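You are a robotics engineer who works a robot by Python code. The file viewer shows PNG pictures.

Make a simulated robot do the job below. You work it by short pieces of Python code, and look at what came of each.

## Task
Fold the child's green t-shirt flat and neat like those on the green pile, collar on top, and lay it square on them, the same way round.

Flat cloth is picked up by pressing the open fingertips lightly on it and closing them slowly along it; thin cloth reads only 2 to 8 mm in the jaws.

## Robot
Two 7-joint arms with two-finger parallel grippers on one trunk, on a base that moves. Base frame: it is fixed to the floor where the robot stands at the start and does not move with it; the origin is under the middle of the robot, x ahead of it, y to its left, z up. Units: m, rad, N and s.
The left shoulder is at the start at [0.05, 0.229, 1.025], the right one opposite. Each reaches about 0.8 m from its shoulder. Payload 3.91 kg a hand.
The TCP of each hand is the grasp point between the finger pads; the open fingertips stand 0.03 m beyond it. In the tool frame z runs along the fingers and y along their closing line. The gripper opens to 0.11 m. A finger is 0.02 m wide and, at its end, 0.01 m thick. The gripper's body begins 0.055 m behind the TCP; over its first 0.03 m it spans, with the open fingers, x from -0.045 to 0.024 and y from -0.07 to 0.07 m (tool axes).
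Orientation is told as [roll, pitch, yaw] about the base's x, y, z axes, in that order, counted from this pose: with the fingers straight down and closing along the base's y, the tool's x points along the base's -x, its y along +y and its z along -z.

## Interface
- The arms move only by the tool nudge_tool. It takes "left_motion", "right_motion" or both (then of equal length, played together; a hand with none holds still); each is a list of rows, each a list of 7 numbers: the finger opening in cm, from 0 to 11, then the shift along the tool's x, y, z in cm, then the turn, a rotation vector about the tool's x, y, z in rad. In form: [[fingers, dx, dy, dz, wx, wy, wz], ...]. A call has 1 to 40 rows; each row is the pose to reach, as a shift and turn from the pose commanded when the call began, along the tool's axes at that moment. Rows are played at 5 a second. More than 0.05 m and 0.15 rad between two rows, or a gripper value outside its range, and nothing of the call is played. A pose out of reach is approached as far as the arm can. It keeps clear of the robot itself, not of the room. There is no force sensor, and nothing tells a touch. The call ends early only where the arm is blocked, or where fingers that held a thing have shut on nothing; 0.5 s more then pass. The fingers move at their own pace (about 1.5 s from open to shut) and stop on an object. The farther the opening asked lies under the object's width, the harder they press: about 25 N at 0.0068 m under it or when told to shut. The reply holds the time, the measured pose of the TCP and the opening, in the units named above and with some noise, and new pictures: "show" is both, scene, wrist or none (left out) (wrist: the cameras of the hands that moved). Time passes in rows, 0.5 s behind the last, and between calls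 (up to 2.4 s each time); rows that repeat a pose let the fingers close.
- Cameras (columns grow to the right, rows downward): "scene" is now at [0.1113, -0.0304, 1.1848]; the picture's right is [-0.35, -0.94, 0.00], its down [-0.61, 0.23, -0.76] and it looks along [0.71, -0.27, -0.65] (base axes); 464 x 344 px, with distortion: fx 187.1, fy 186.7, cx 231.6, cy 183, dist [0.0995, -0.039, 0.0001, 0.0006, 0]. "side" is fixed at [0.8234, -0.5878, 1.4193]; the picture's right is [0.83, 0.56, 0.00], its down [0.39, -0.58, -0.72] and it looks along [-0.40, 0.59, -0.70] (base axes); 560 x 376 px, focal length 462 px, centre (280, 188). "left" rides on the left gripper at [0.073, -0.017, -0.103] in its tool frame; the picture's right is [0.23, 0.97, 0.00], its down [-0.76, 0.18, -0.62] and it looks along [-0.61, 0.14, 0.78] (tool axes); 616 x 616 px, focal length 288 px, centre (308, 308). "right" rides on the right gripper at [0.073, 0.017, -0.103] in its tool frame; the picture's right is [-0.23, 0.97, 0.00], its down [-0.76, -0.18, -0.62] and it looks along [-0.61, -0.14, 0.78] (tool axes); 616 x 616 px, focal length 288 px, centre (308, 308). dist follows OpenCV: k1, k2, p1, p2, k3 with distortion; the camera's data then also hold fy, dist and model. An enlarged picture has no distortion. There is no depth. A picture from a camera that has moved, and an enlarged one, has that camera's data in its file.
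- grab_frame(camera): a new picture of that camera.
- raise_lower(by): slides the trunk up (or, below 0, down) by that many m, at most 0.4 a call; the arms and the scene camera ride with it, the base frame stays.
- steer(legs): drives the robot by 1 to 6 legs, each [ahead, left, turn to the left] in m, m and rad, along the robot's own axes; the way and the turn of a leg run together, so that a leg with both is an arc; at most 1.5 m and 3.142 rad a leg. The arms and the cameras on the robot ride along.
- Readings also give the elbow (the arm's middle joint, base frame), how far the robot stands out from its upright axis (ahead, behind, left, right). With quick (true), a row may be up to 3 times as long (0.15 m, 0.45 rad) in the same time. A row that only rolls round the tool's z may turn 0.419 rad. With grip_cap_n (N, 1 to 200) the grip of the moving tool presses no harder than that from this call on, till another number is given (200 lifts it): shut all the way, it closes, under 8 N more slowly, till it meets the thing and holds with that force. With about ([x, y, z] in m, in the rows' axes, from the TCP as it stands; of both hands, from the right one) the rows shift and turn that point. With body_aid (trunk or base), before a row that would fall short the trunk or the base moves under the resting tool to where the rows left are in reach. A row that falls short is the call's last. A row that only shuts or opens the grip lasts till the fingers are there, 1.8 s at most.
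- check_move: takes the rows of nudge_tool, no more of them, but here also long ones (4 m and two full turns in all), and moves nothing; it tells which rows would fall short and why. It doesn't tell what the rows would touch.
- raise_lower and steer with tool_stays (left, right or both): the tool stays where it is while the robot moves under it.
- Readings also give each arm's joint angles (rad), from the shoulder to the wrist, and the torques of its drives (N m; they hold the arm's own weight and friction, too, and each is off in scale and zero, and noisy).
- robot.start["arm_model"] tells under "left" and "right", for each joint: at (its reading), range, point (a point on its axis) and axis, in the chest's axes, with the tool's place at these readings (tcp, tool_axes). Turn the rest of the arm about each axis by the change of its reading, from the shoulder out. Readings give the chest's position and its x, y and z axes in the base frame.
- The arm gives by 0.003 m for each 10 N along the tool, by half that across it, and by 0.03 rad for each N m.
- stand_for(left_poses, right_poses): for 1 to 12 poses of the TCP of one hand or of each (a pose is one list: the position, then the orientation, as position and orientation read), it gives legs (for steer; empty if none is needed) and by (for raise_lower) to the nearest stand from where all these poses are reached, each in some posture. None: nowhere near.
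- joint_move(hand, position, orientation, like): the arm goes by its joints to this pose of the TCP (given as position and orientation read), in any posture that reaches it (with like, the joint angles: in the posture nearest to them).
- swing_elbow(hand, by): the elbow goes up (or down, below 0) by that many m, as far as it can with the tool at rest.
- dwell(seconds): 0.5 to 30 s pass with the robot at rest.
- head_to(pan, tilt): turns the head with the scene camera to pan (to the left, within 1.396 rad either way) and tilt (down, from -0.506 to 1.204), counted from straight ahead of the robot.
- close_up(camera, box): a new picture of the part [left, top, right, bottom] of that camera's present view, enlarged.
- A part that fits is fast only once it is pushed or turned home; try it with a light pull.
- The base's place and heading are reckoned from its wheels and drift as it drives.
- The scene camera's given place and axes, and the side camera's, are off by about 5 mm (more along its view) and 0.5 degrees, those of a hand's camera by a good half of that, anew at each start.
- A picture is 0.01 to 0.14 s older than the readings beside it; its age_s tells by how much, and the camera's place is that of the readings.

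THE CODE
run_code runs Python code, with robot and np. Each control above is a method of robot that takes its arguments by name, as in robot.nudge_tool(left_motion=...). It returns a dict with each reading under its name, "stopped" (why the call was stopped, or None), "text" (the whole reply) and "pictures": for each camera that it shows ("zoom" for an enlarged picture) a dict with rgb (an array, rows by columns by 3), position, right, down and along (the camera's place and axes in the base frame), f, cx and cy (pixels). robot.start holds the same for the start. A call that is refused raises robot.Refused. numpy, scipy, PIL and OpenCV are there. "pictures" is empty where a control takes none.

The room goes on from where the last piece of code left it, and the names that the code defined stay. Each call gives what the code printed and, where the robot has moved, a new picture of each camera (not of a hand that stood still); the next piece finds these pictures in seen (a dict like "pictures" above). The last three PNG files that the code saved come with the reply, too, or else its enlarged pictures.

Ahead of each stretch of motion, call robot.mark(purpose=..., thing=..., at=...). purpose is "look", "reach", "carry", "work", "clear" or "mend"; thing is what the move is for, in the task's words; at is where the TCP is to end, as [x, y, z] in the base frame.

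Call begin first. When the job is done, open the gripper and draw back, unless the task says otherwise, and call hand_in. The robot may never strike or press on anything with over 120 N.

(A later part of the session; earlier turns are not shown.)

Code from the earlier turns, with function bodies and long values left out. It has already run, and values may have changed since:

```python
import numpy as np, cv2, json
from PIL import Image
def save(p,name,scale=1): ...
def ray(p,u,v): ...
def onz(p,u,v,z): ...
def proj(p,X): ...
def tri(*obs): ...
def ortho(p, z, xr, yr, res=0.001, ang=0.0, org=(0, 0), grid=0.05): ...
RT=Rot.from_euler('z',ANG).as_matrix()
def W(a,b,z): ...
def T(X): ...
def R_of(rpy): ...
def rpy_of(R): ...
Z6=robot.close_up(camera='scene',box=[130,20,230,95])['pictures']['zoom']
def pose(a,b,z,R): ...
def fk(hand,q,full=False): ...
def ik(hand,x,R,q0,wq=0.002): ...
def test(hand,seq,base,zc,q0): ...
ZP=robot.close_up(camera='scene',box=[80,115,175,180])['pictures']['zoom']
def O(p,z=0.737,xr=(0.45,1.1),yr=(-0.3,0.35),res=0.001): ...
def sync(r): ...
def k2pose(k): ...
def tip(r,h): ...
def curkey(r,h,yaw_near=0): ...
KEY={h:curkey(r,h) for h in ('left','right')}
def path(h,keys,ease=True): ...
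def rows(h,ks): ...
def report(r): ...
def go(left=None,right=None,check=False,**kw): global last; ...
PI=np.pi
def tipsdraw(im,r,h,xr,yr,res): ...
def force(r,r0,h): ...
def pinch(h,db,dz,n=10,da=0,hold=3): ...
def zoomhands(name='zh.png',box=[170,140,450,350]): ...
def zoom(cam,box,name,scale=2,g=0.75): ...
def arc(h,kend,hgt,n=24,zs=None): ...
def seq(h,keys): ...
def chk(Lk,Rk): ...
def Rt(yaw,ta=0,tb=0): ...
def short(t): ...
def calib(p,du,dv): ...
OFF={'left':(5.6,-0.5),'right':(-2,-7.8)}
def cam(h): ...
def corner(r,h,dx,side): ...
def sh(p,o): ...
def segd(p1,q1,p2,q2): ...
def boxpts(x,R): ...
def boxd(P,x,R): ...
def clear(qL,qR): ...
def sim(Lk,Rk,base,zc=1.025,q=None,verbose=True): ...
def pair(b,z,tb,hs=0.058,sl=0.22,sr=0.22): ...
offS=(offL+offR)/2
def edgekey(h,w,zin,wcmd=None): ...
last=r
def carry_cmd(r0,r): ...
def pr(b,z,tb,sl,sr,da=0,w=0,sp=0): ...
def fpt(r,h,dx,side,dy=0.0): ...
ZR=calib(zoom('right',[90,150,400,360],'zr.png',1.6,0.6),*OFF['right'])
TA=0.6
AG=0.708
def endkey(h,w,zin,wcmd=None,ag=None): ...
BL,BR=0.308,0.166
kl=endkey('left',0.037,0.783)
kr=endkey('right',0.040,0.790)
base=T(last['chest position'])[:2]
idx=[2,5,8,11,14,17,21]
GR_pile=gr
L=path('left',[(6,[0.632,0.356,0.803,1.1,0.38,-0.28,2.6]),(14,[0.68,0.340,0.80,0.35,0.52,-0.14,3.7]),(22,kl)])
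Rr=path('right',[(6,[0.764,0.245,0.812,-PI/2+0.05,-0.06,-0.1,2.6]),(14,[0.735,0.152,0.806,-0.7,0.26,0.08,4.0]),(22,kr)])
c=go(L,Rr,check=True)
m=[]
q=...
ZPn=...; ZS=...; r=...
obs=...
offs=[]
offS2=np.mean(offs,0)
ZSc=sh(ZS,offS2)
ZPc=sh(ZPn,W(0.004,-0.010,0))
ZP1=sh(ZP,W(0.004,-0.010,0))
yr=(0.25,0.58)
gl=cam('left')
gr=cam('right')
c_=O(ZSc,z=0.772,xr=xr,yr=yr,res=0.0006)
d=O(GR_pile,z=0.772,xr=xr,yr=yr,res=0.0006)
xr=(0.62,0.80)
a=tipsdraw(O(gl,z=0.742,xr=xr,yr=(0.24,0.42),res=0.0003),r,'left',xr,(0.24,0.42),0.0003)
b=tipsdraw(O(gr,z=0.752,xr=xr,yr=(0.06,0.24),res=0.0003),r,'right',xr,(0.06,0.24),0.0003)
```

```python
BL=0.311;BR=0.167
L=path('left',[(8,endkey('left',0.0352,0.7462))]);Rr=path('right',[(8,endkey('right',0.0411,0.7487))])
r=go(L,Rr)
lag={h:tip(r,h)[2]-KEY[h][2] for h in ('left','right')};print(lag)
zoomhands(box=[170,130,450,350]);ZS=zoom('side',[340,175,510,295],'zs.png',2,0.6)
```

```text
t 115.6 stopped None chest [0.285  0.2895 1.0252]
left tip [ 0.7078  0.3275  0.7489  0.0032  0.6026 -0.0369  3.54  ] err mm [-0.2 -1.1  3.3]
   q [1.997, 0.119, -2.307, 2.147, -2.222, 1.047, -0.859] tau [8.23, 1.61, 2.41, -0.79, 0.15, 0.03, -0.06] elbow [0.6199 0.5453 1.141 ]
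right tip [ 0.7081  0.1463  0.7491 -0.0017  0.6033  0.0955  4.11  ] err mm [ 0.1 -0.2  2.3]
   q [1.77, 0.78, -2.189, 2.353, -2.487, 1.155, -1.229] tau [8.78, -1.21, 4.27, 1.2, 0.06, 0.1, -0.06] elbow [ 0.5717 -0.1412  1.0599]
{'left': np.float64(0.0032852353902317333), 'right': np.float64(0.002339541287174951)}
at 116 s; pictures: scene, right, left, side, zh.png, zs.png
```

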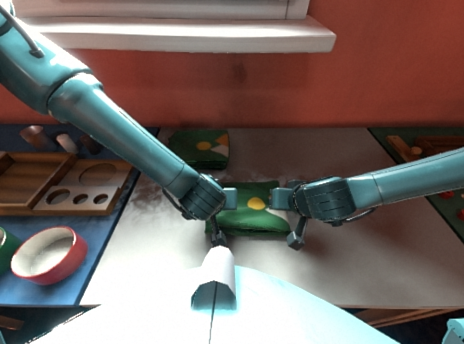

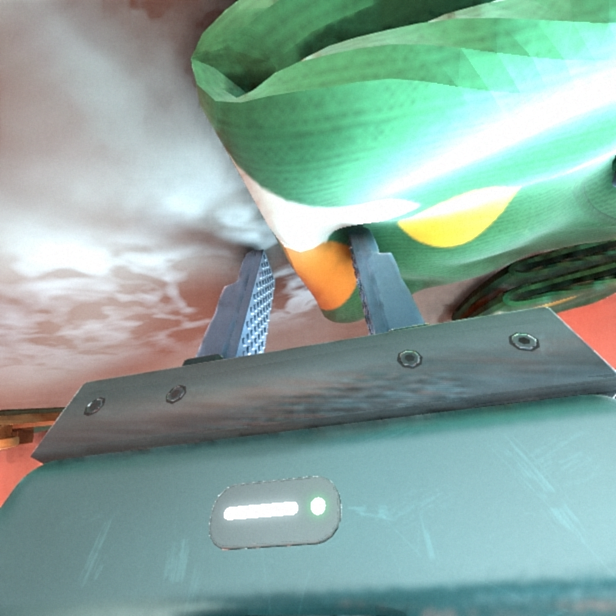

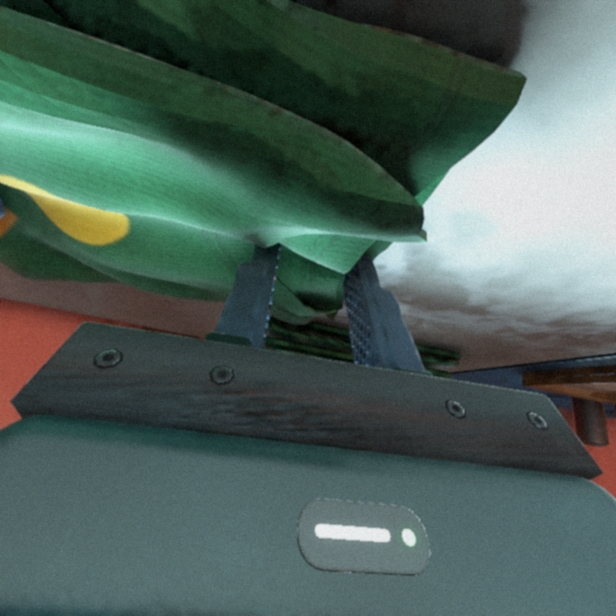

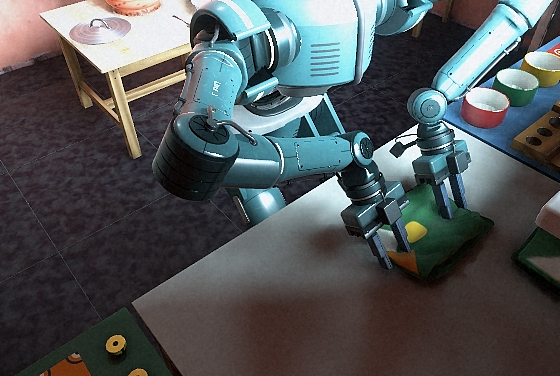

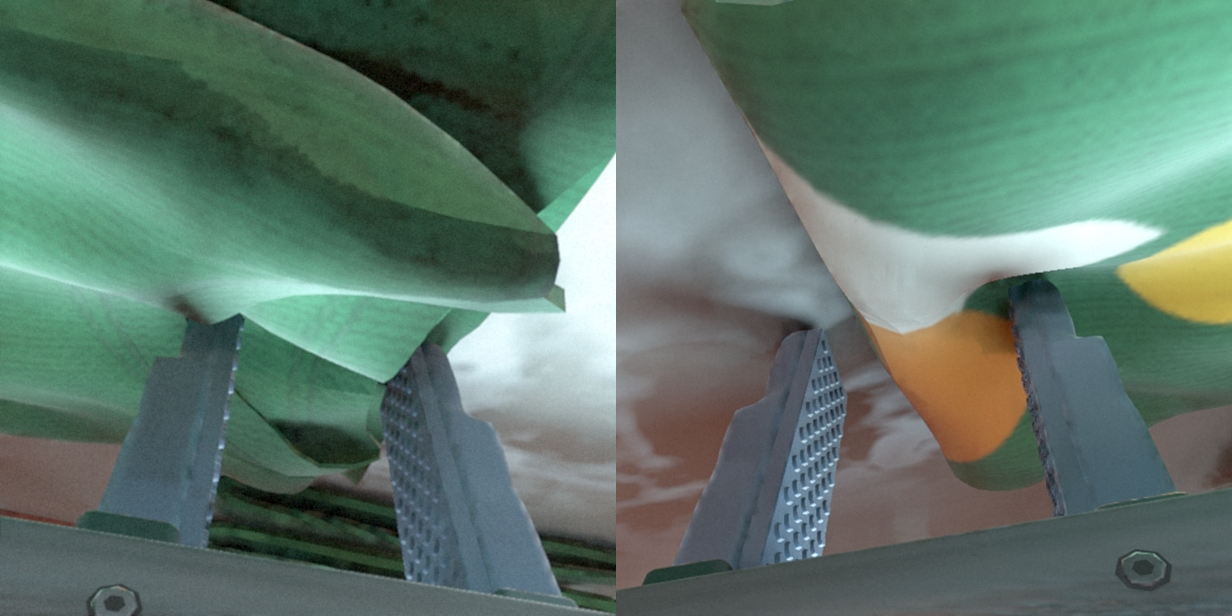

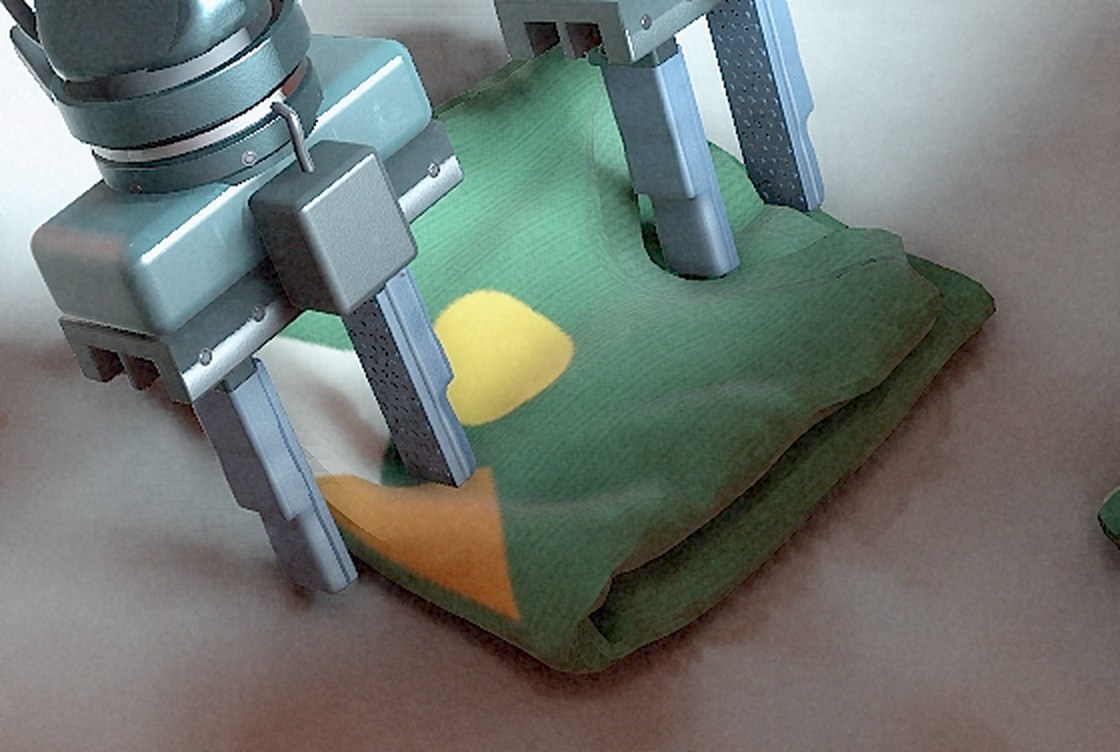

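```python
wl=[0.032,0.028,0.024,0.020,0.016,0.012,0.008,0.007,0.007,0.007,0.007];cl=[0.032,0.028,0.024,0.020,0.016,0.012,0.0,0,0,0,0]
wr=[0.036,0.031,0.026,0.021,0.017,0.013,0.009,0.007,0.007,0.007,0.007];cr=[0.036,0.031,0.026,0.021,0.017,0.013,0.0,0,0,0,0]
L=np.array([endkey('left',w,0.7467,c_) for w,c_ in zip(wl,cl)]);Rr=np.array([endkey('right',w,0.7487,c_) for w,c_ in zip(wr,cr)])
r=go(L,Rr)
zoomhands(box=[130,60,490,360]);ZS=zoom('side',[340,175,510,295],'zs.png',2,0.6)
```

```text
t 118.4 stopped None chest [0.2852 0.2895 1.025 ]
left tip [ 0.7081  0.3145  0.7489  0.0036  0.6027 -0.0829  0.42  ] err mm [0.1 0.  2.5]
   q [1.979, 0.119, -2.286, 2.136, -2.244, 1.04, -0.833] tau [8.2, 1.62, 3.9, -0.89, -0.02, -0.24, 0.05] elbow [0.6221 0.545  1.136 ]
right tip [0.7082 0.1625 0.7493 0.0013 0.5997 0.2034 0.73  ] err mm [ 0.2 -1.1  1.3]
   q [1.735, 0.808, -2.157, 2.353, -2.525, 1.08, -1.189] tau [8.47, -1.47, 4.59, 1.68, -0.1, -0.22, 0.05] elbow [ 0.5677 -0.1478  1.0511]
at 119 s; pictures: scene, right, left, side, zh.png, zs.png
```

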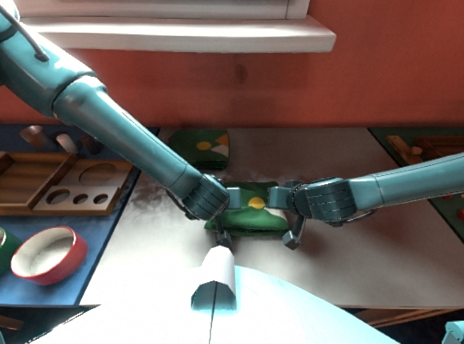

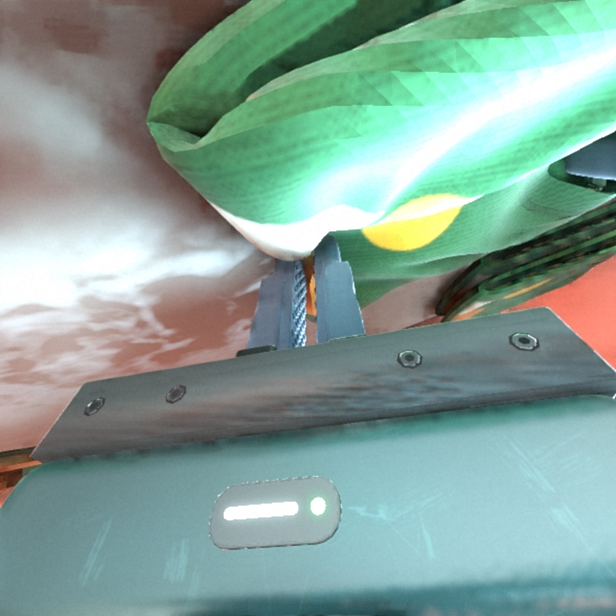

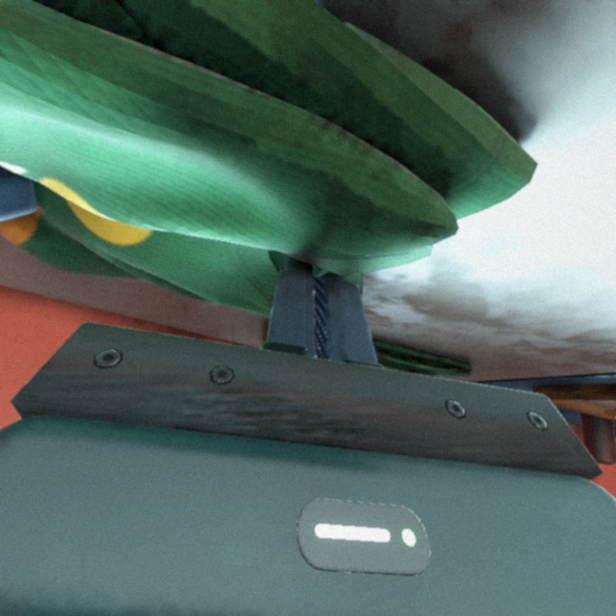

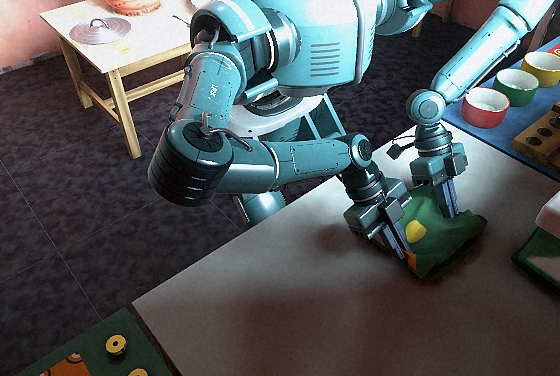

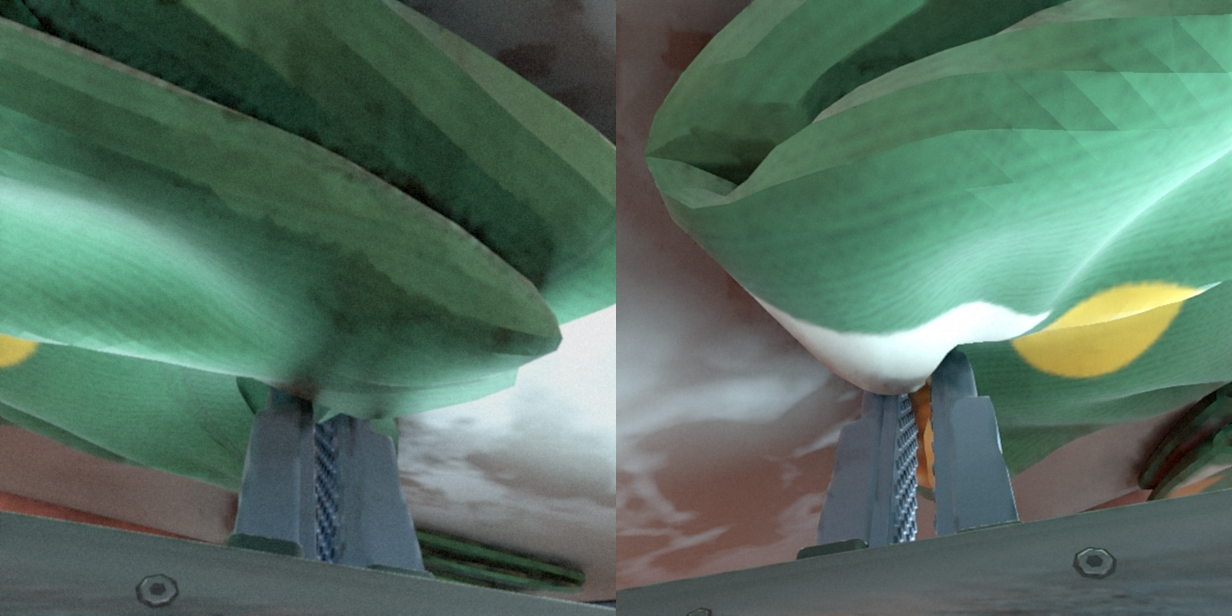

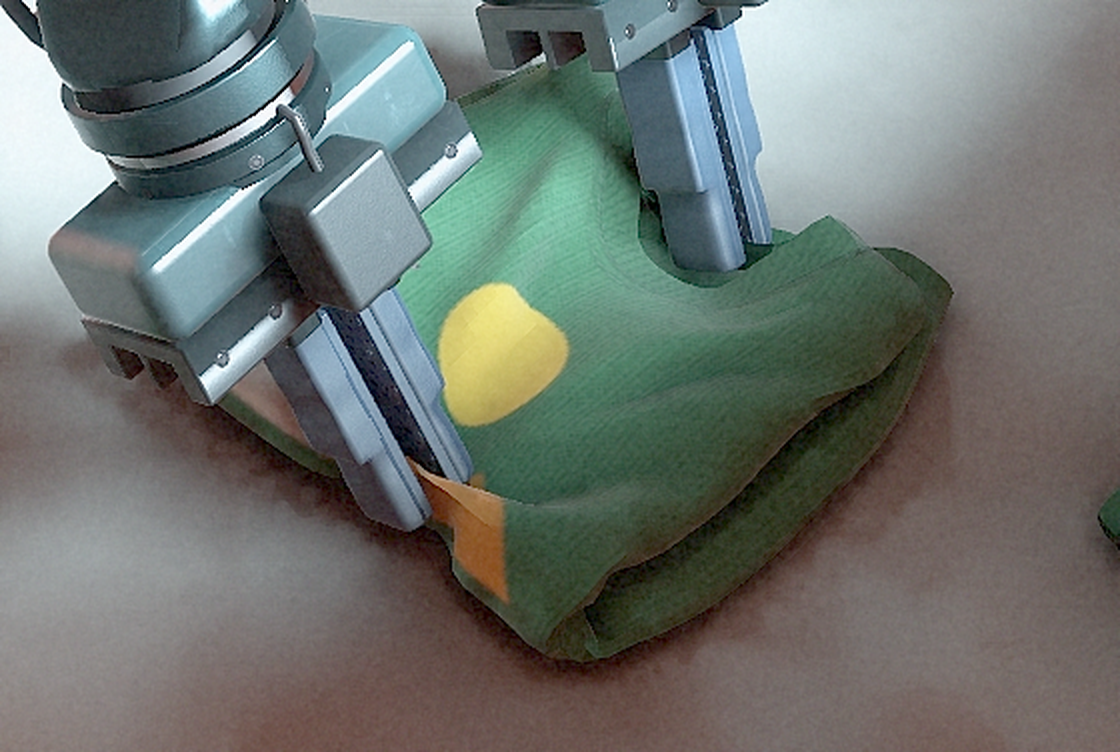

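```python
robot.mark(purpose='carry',thing='folded green t-shirt (onto the green pile)',at=list(W(0.925,0.40,0.81)))
KL0=KEY['left'].copy();KR0=KEY['right'].copy()
def both(da,db,z,dsep=0.0,skew=0.0,ta=TA):
    l=KL0.copy();rr=KR0.copy()
    l[0]+=da-skew;rr[0]+=da+skew;l[1]+=db+dsep/2;rr[1]+=db-dsep/2;l[2]=z;rr[2]=z+0.001;l[4]=rr[4]=ta
    return l,rr
k=both(0.008,0.008,0.797)
r=go(path('left',[(8,k[0])]),path('right',[(8,k[1])]))
ZS=zoom('side',[340,155,520,295],'zs.png',2,0.6)
```

```text
t 120.6 stopped None chest [0.2859 0.2898 1.0245]
left tip [ 0.7165  0.3211  0.7975  0.0031  0.5957 -0.0836  0.4   ] err mm [ 0.5 -1.4  0.5]
   q [2.122, 0.183, -2.241, 2.166, -2.084, 0.99, -0.955] tau [10.14, 1.67, 4.71, -2.67, -0.52, 0.46, 0.08] elbow [0.6012 0.5647 1.175 ]
right tip [0.7153 0.1708 0.7979 0.0011 0.5987 0.2034 0.7   ] err mm [-0.7 -0.8 -0.1]
   q [1.859, 0.805, -2.079, 2.368, -2.32, 1.103, -1.262] tau [10.66, -0.69, 5.69, 0.93, -0.58, 0.1, 0.12] elbow [ 0.5629 -0.147   1.0799]
at 122 s; pictures: scene, right, left, side, zs.png
```

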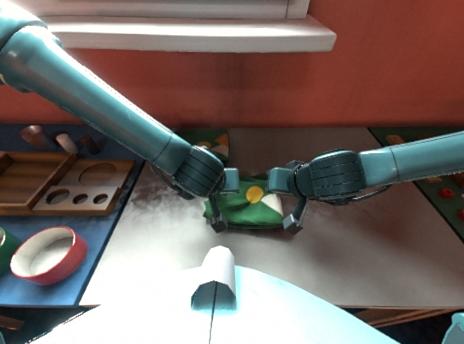

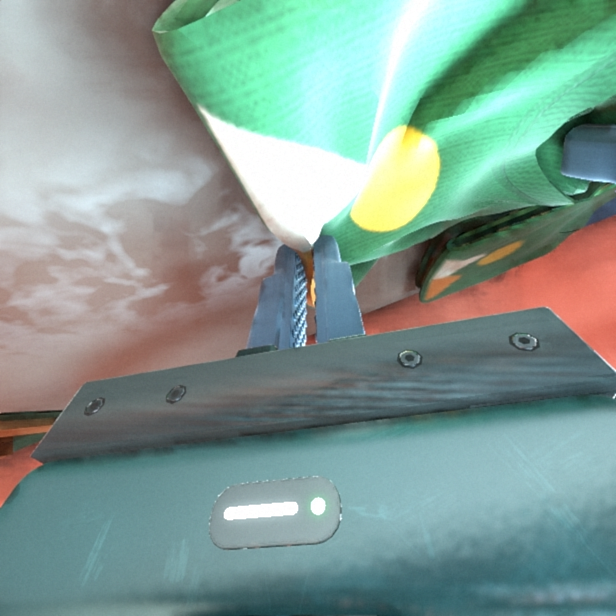

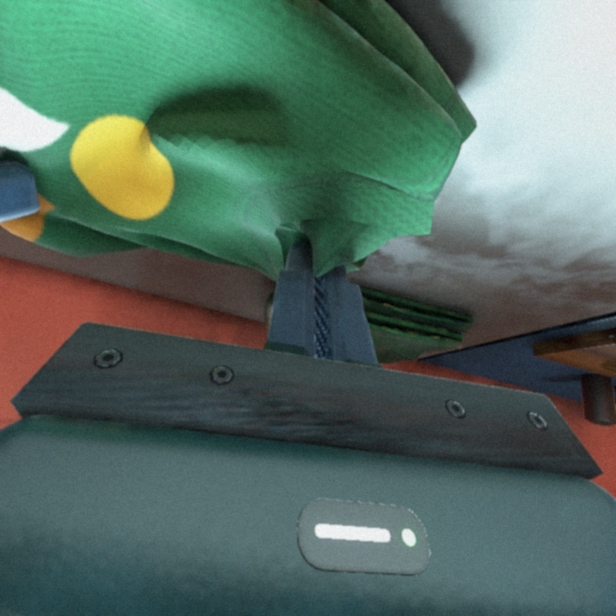

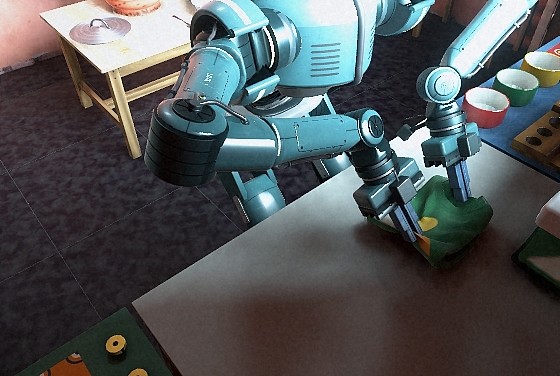

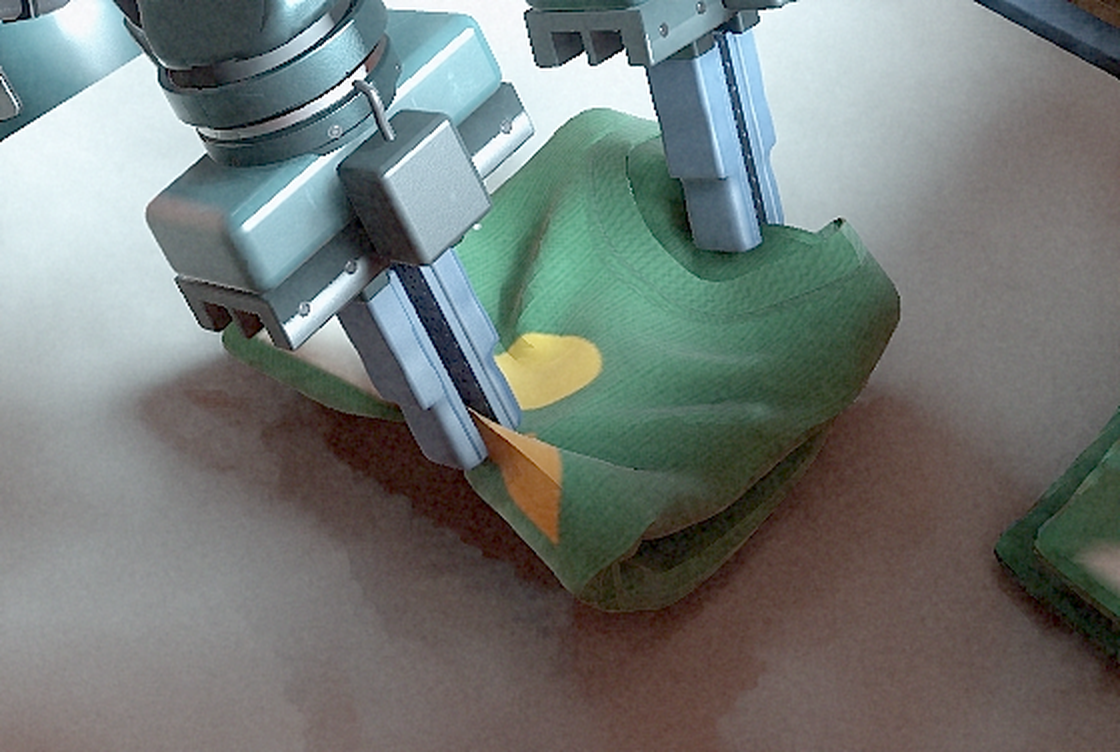

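```python
ZA=zoom('scene',[195,170,305,245],'za.png',2.4,0.7)
ZL=calib(zoom('left',[250,0,560,300],'zl.png',1.5,0.6),*OFF['left'])
ZS=zoom('side',[415,190,505,280],'zs.png',2,0.45)
```

```text
at 124 s; pictures: za.png, zl.png, zs.png
```

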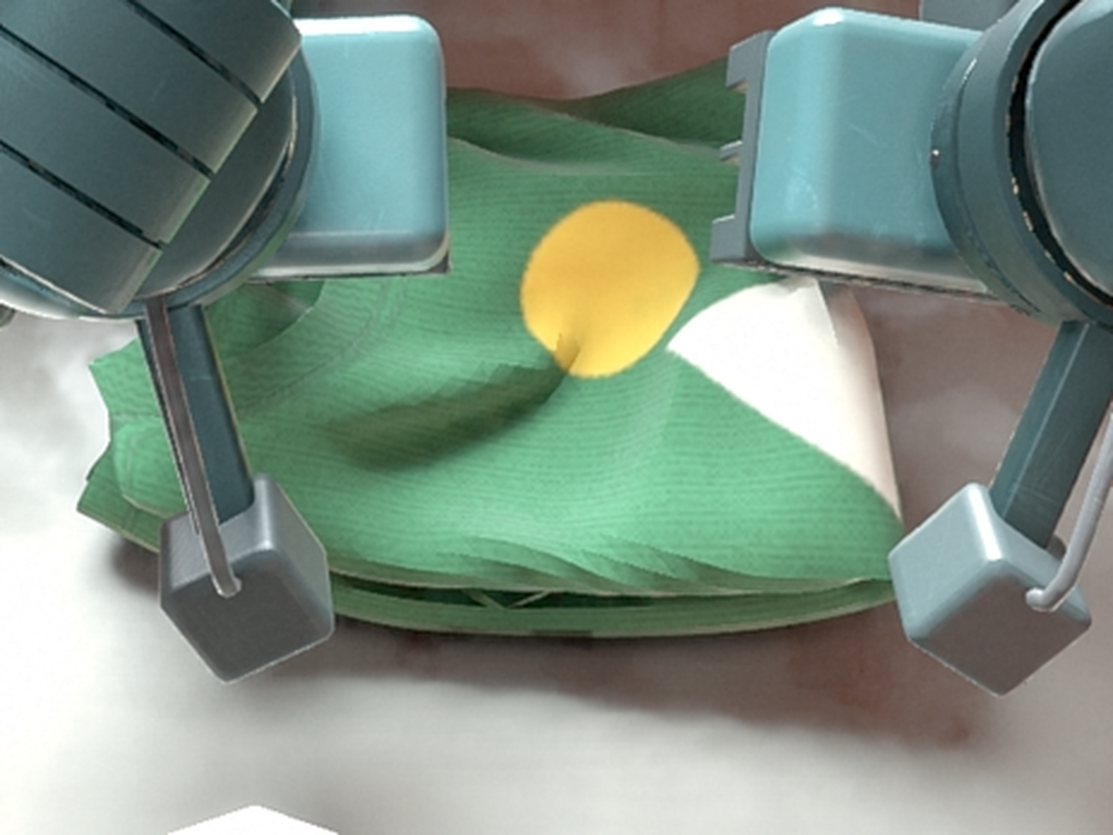

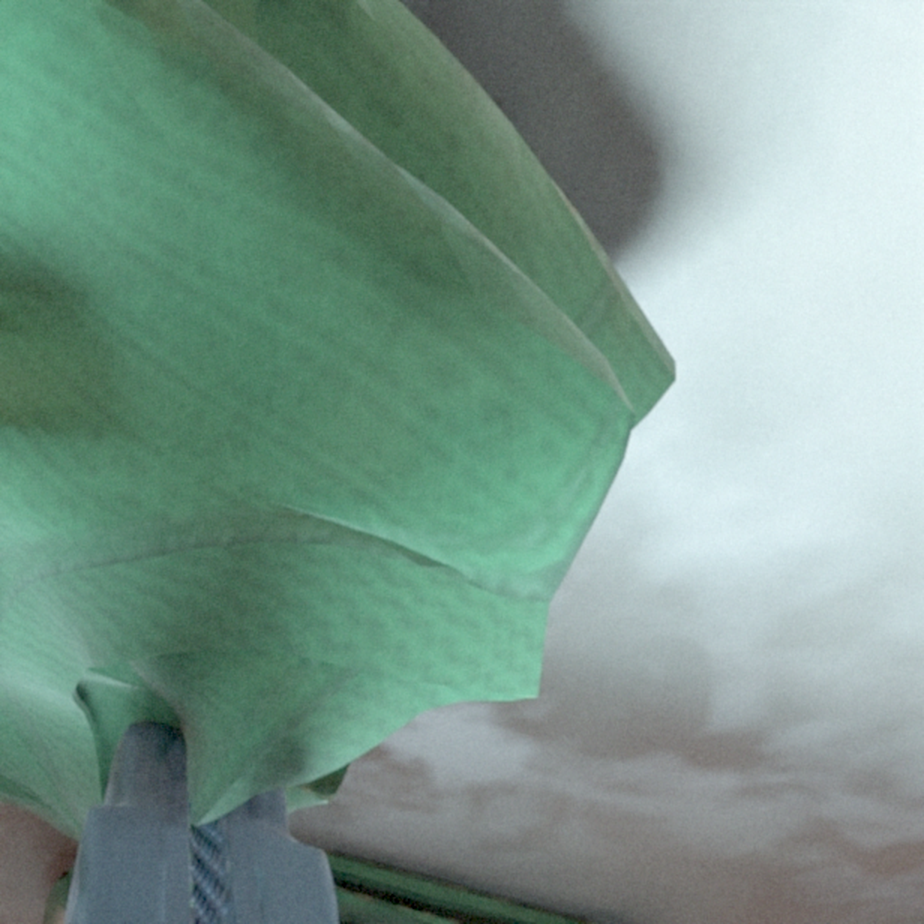

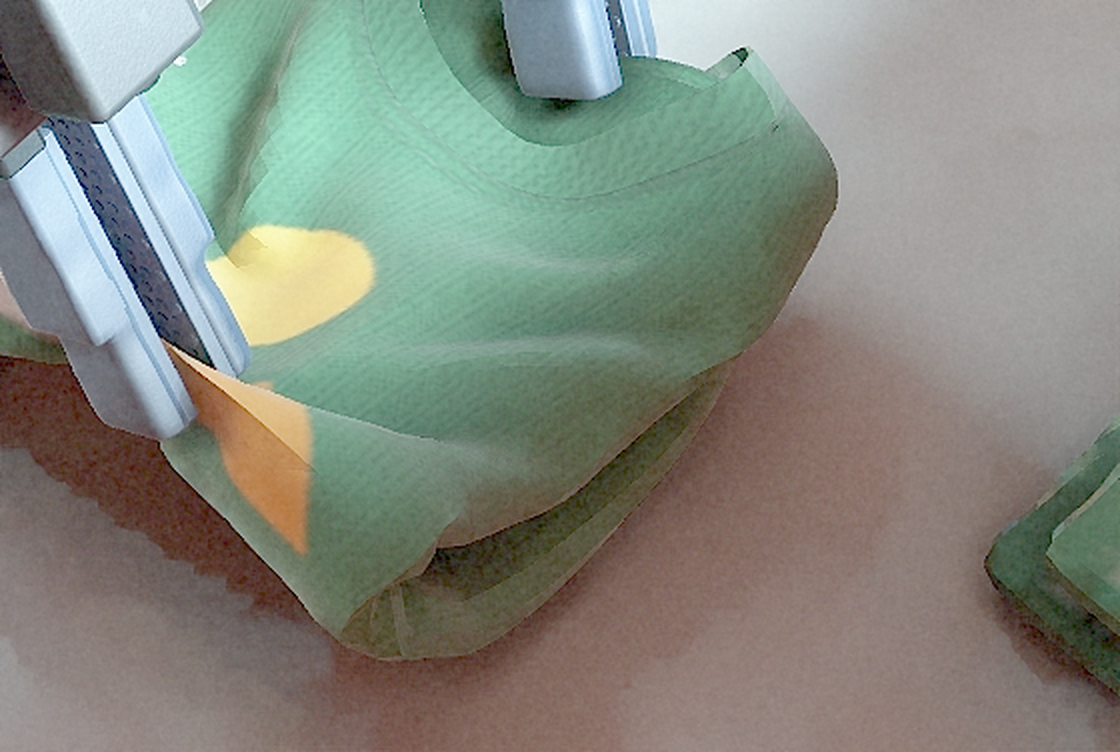

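```python
k=both(0.035,0.135,0.842,dsep=0.004,ta=0.70)
L=path('left',[(14,k[0])]);Rr=path('right',[(14,k[1])])
c=go(L,Rr,check=True)
if 'short' not in c['text']:
    r=go(L,Rr)
    ZS=zoom('side',[400,120,560,270],'zs.png',2,0.5);ZA=zoom('scene',[135,135,275,235],'za.png',2.4,0.7)
```

```text
left rows 14 max step 0.015 0.011
right rows 14 max step 0.014 0.011
every row is in reach
t 127.1 stopped None chest [0.286  0.2896 1.0255]
left tip [ 0.7426  0.4502  0.8418  0.001   0.6996 -0.0906  0.4   ] err mm [-0.4 -1.3 -0.2]
   q [2.07, 0.812, -2.178, 2.344, -2.253, 1.093, -1.37] tau [9.77, -0.65, 5.51, -1.95, -0.44, 0.13, 0.01] elbow [0.5333 0.7358 1.123 ]
right tip [0.7426 0.2959 0.8433 0.0043 0.6964 0.2055 0.7   ] err mm [-0.4 -0.7  0.3]
   q [1.873, 0.344, -1.911, 2.131, -2.208, 1.264, -1.084] tau [11.37, 0.8, 6.36, -0.38, -0.6, 0.18, 0.07] elbow [ 0.627  -0.0215  1.107 ]
at 128 s; pictures: scene, right, left, side, zs.png, za.png
```

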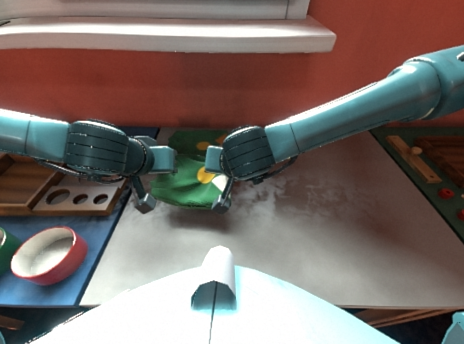

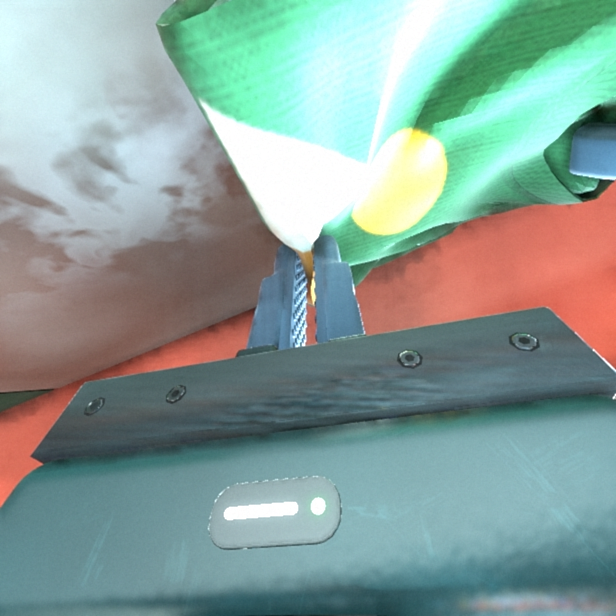

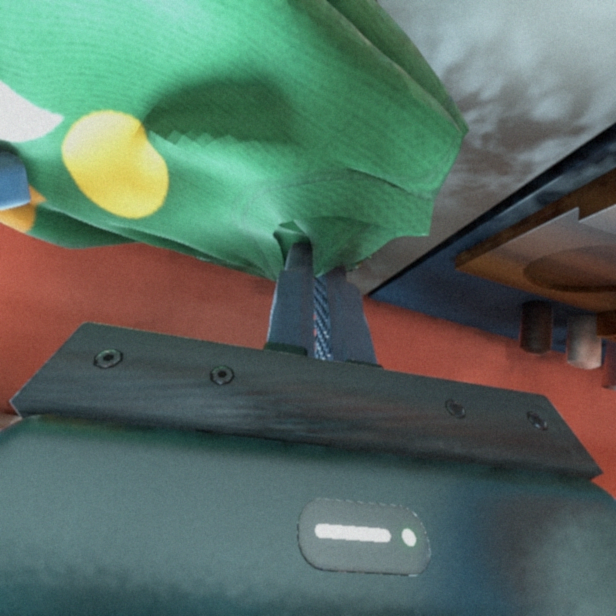

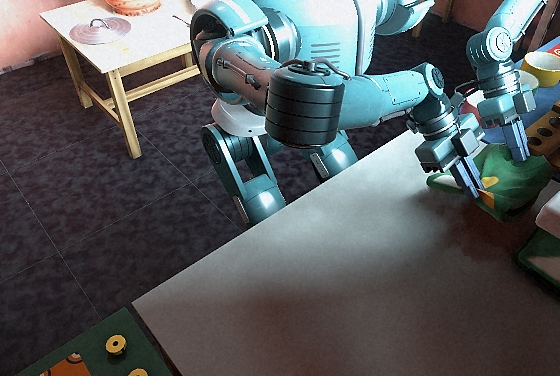

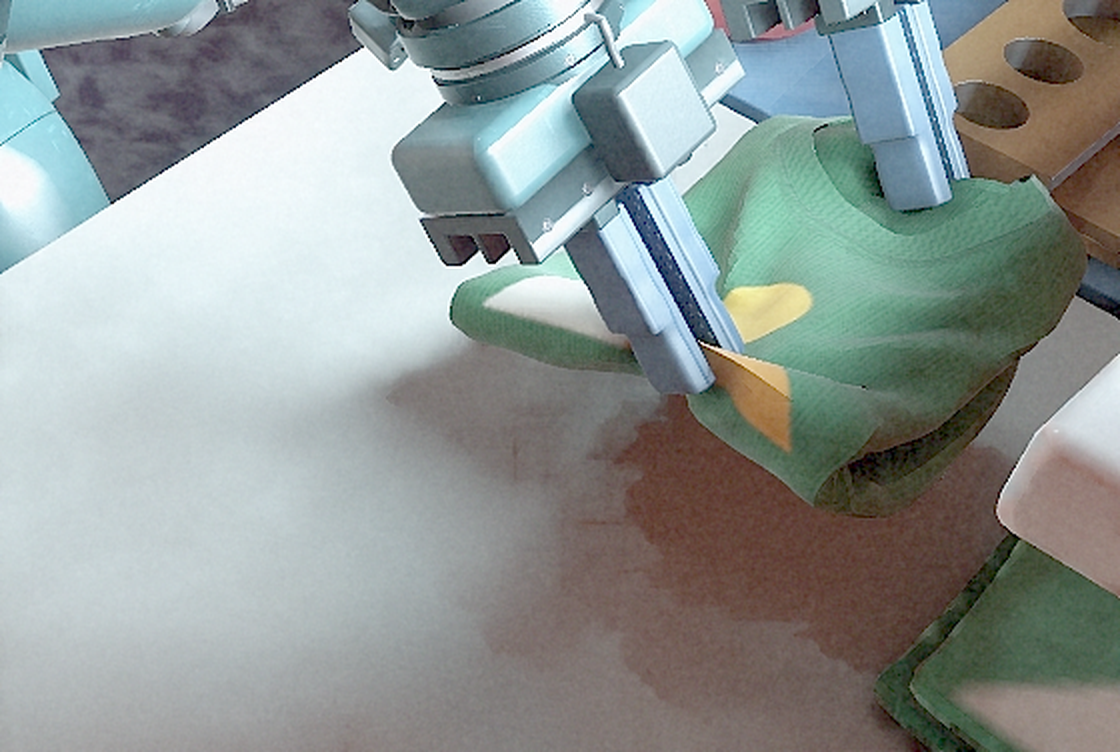

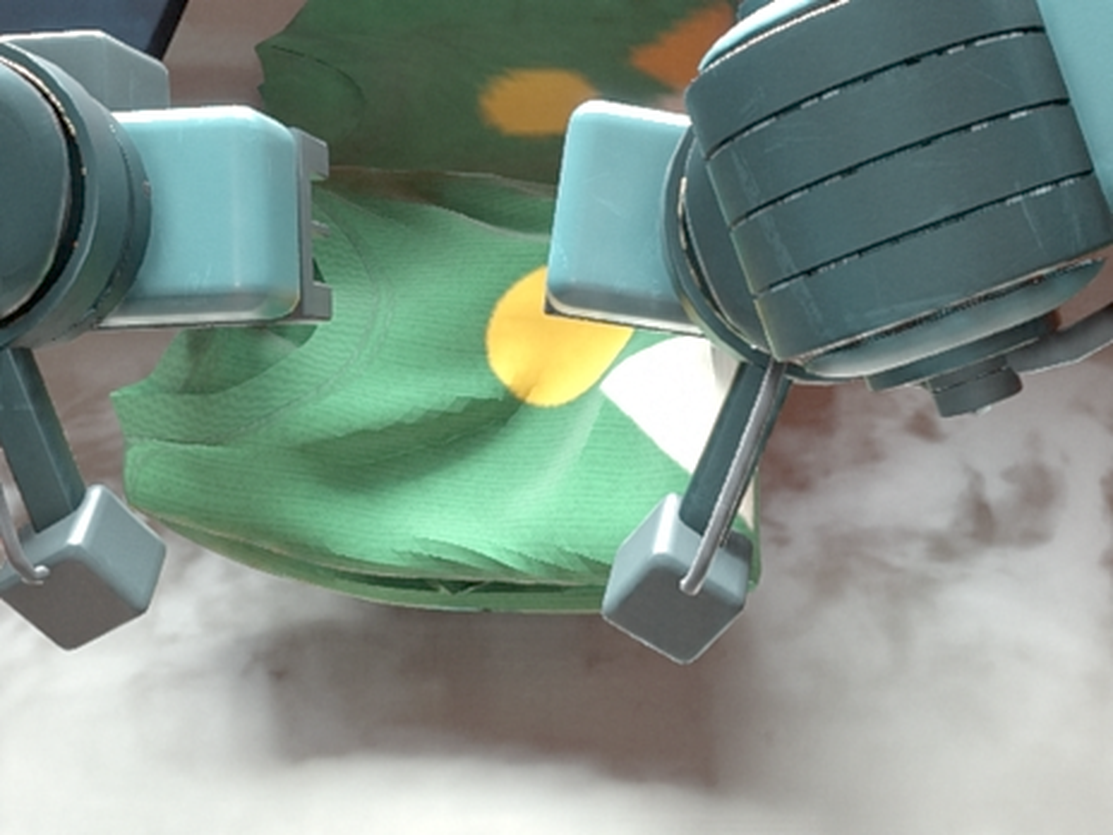

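```python
ZAc=sh(ZA,W(0.004,-0.010,0));ZSc=sh(ZS,offS2);gl=cam('left');gr=cam('right')
print('near fold corner',[(T(x),e) for x,e in [tri((ZSc,450/2,312/2),(gr,158,24)),tri((ZSc,450/2,312/2),(ZAc,762/2.4,580/2.4))]])
print('white peak',[(T(x),e) for x,e in [tri((gl,66,137),(gr,368,165),(ZAc,600/2.4,380/2.4))]])
print('near neck',[(T(x),e) for x,e in [tri((gl,430,235),(ZAc,110/2.4,395/2.4))]])
print('near shoulder',[(T(x),e) for x,e in [tri((gl,462,133),(ZAc,127/2.4,500/2.4))]])
o,d=ray(gl,467,131)
for t in (0.07,0.08,0.09,0.1,0.11): 
    X=T(o+d*t);print('hem corner ray',X,np.linalg.norm(X-np.array([0.735,0.455,0.836])))
for uv in [(870,517),(950,470),(1005,390)]:
    print('far tube',[T(onz(ZSc,uv[0]/2,uv[1]/2,z)) for z in (0.78,0.80,0.82)])
print('sill',T(tri((sh(Z6,W(0.004,-0.01,0)),569/2,472/2),(ZSc,1000/2,520/2))[0]))
Zs=zoom('scene',[290,15,345,60],'za.png',2)
print('sill now',T(tri((sh(Zs,W(0.004,-0.01,0)),*proj(Zs,onz(seen['scene'],332,51,1.045))[0]),(ZSc,1000/2,520/2))[0]))
```

```text
near fold corner [(array([0.6513, 0.2875, 0.8125]), [0.0007, 0.0007]), (array([0.6498, 0.2864, 0.8114]), [0.0014, 0.0014])]
white peak [(array([0.7152, 0.337 , 0.8282]), [0.004, 0.0008, 0.0036])]
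near neck [(array([0.6928, 0.482 , 0.8387]), [0.0032, 0.0032])]
near shoulder [(array([0.6969, 0.4933, 0.7841]), [0.0016, 0.0016])]
hem corner ray [0.6433 0.4637 0.8478] 0.09290347236744323
hem corner ray [0.6492 0.4673 0.8407] 0.08675355181501163
hem corner ray [0.6552 0.4709 0.8335] 0.08137138518614208
hem corner ray [0.6612 0.4745 0.8264] 0.07691830667469926
hem corner ray [0.6672 0.4782 0.8193] 0.07356323454209117
far tube [array([0.8009, 0.3493, 0.78  ]), array([0.8059, 0.3278, 0.8   ]), array([0.8109, 0.3064, 0.82  ])]
far tube [array([0.8076, 0.3936, 0.78  ]), array([0.8124, 0.3708, 0.8   ]), array([0.8172, 0.3479, 0.82  ])]
far tube [array([0.7994, 0.4491, 0.78  ]), array([0.8044, 0.4245, 0.8   ]), array([0.8095, 0.3999, 0.82  ])]
sill [0.8865 0.0747 1.0479]
sill now [0.8852 0.0792 1.0474]
at 128 s; pictures: za.png
```

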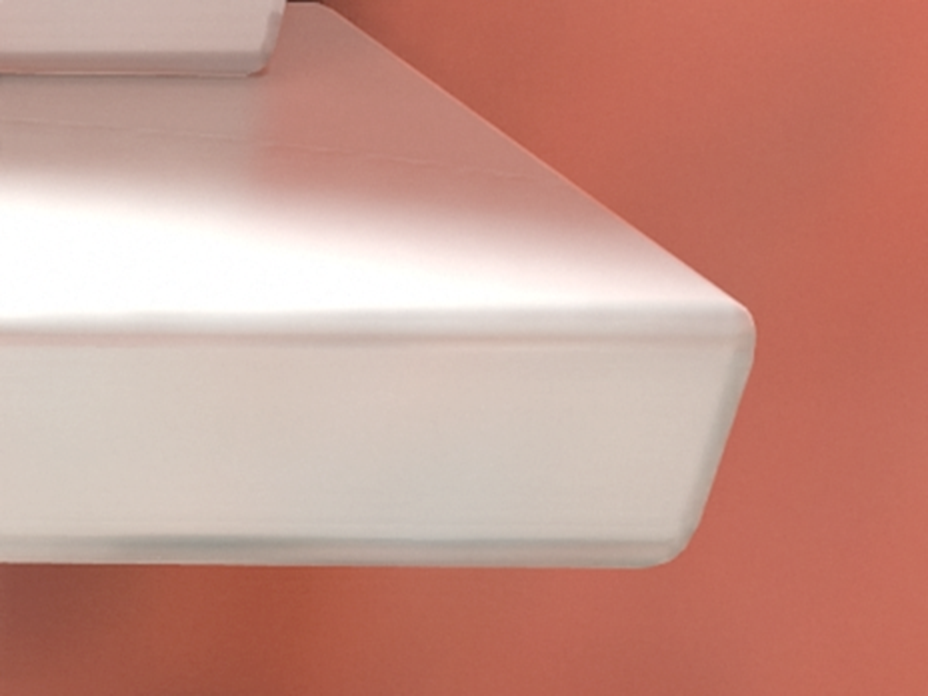

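```python
k1=both(0.12,0.154,0.850,dsep=0.004,ta=0.74);k2=both(0.195,0.156,0.840,dsep=0.005,skew=0.001,ta=0.76);k3=both(0.229,0.156,0.815,dsep=0.006,skew=0.0015,ta=0.70);k4=both(0.233,0.156,0.793,dsep=0.006,skew=0.0015,ta=0.62)
L=path('left',[(7,k1[0]),(13,k2[0]),(19,k3[0]),(25,k4[0])]);Rr=path('right',[(7,k1[1]),(13,k2[1]),(19,k3[1]),(25,k4[1])])
def silld(h,k):
    x,R=k2pose(k);P=(boxpts(x,R))@RT;w=T(x-0.19*R[:,2])
    dd=lambda p:np.hypot(np.maximum(0,0.88-p[...,0]),np.maximum(0,1.045-p[...,2]))
    return min(dd(P).min(),dd(w)-0.064)
print(min(silld('left',k) for k in L),min(silld('right',k) for k in Rr), min(boxpts(*k2pose(k))[:,2].min() for k in np.vstack([L,Rr])))
c=go(L,Rr,check=True)
if 'short' not in c['text']:
    r=go(L,Rr)
    ZS=zoom('side',[470,170,560,310],'zs.png',2,0.5);ZA=zoom('scene',[145,110,250,185],'za.png',2.4,0.6)
```

```text
0.03646034721229059 0.03585169854571815 0.816284724363971
left rows 25 max step 0.016 0.018
right rows 25 max step 0.016 0.018
every row is in reach
t 133.2 stopped None chest [0.2857 0.2896 1.0241]
left tip [ 0.9395  0.4727  0.7939 -0.0017  0.626  -0.0935  0.4   ] err mm [-0.  -0.8  0.9]
   q [1.845, 0.538, -2.178, 1.456, -1.833, 0.705, -1.988] tau [12.54, 0.25, 5.62, -2.35, -0.14, -0.12, 0.03] elbow [0.5989 0.667  1.0871]
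right tip [ 0.9425  0.3157  0.7949 -0.0013  0.6215  0.1998  0.7   ] err mm [ 0.  -0.8  0.9]
   q [1.655, 0.141, -1.899, 1.197, -1.937, 0.89, -1.777] tau [14.62, 0.36, 5.52, -0.5, -0.29, -0.23, 0.09] elbow [0.6489 0.0408 1.0439]
at 133 s; pictures: scene, right, left, side, zs.png, za.png
```

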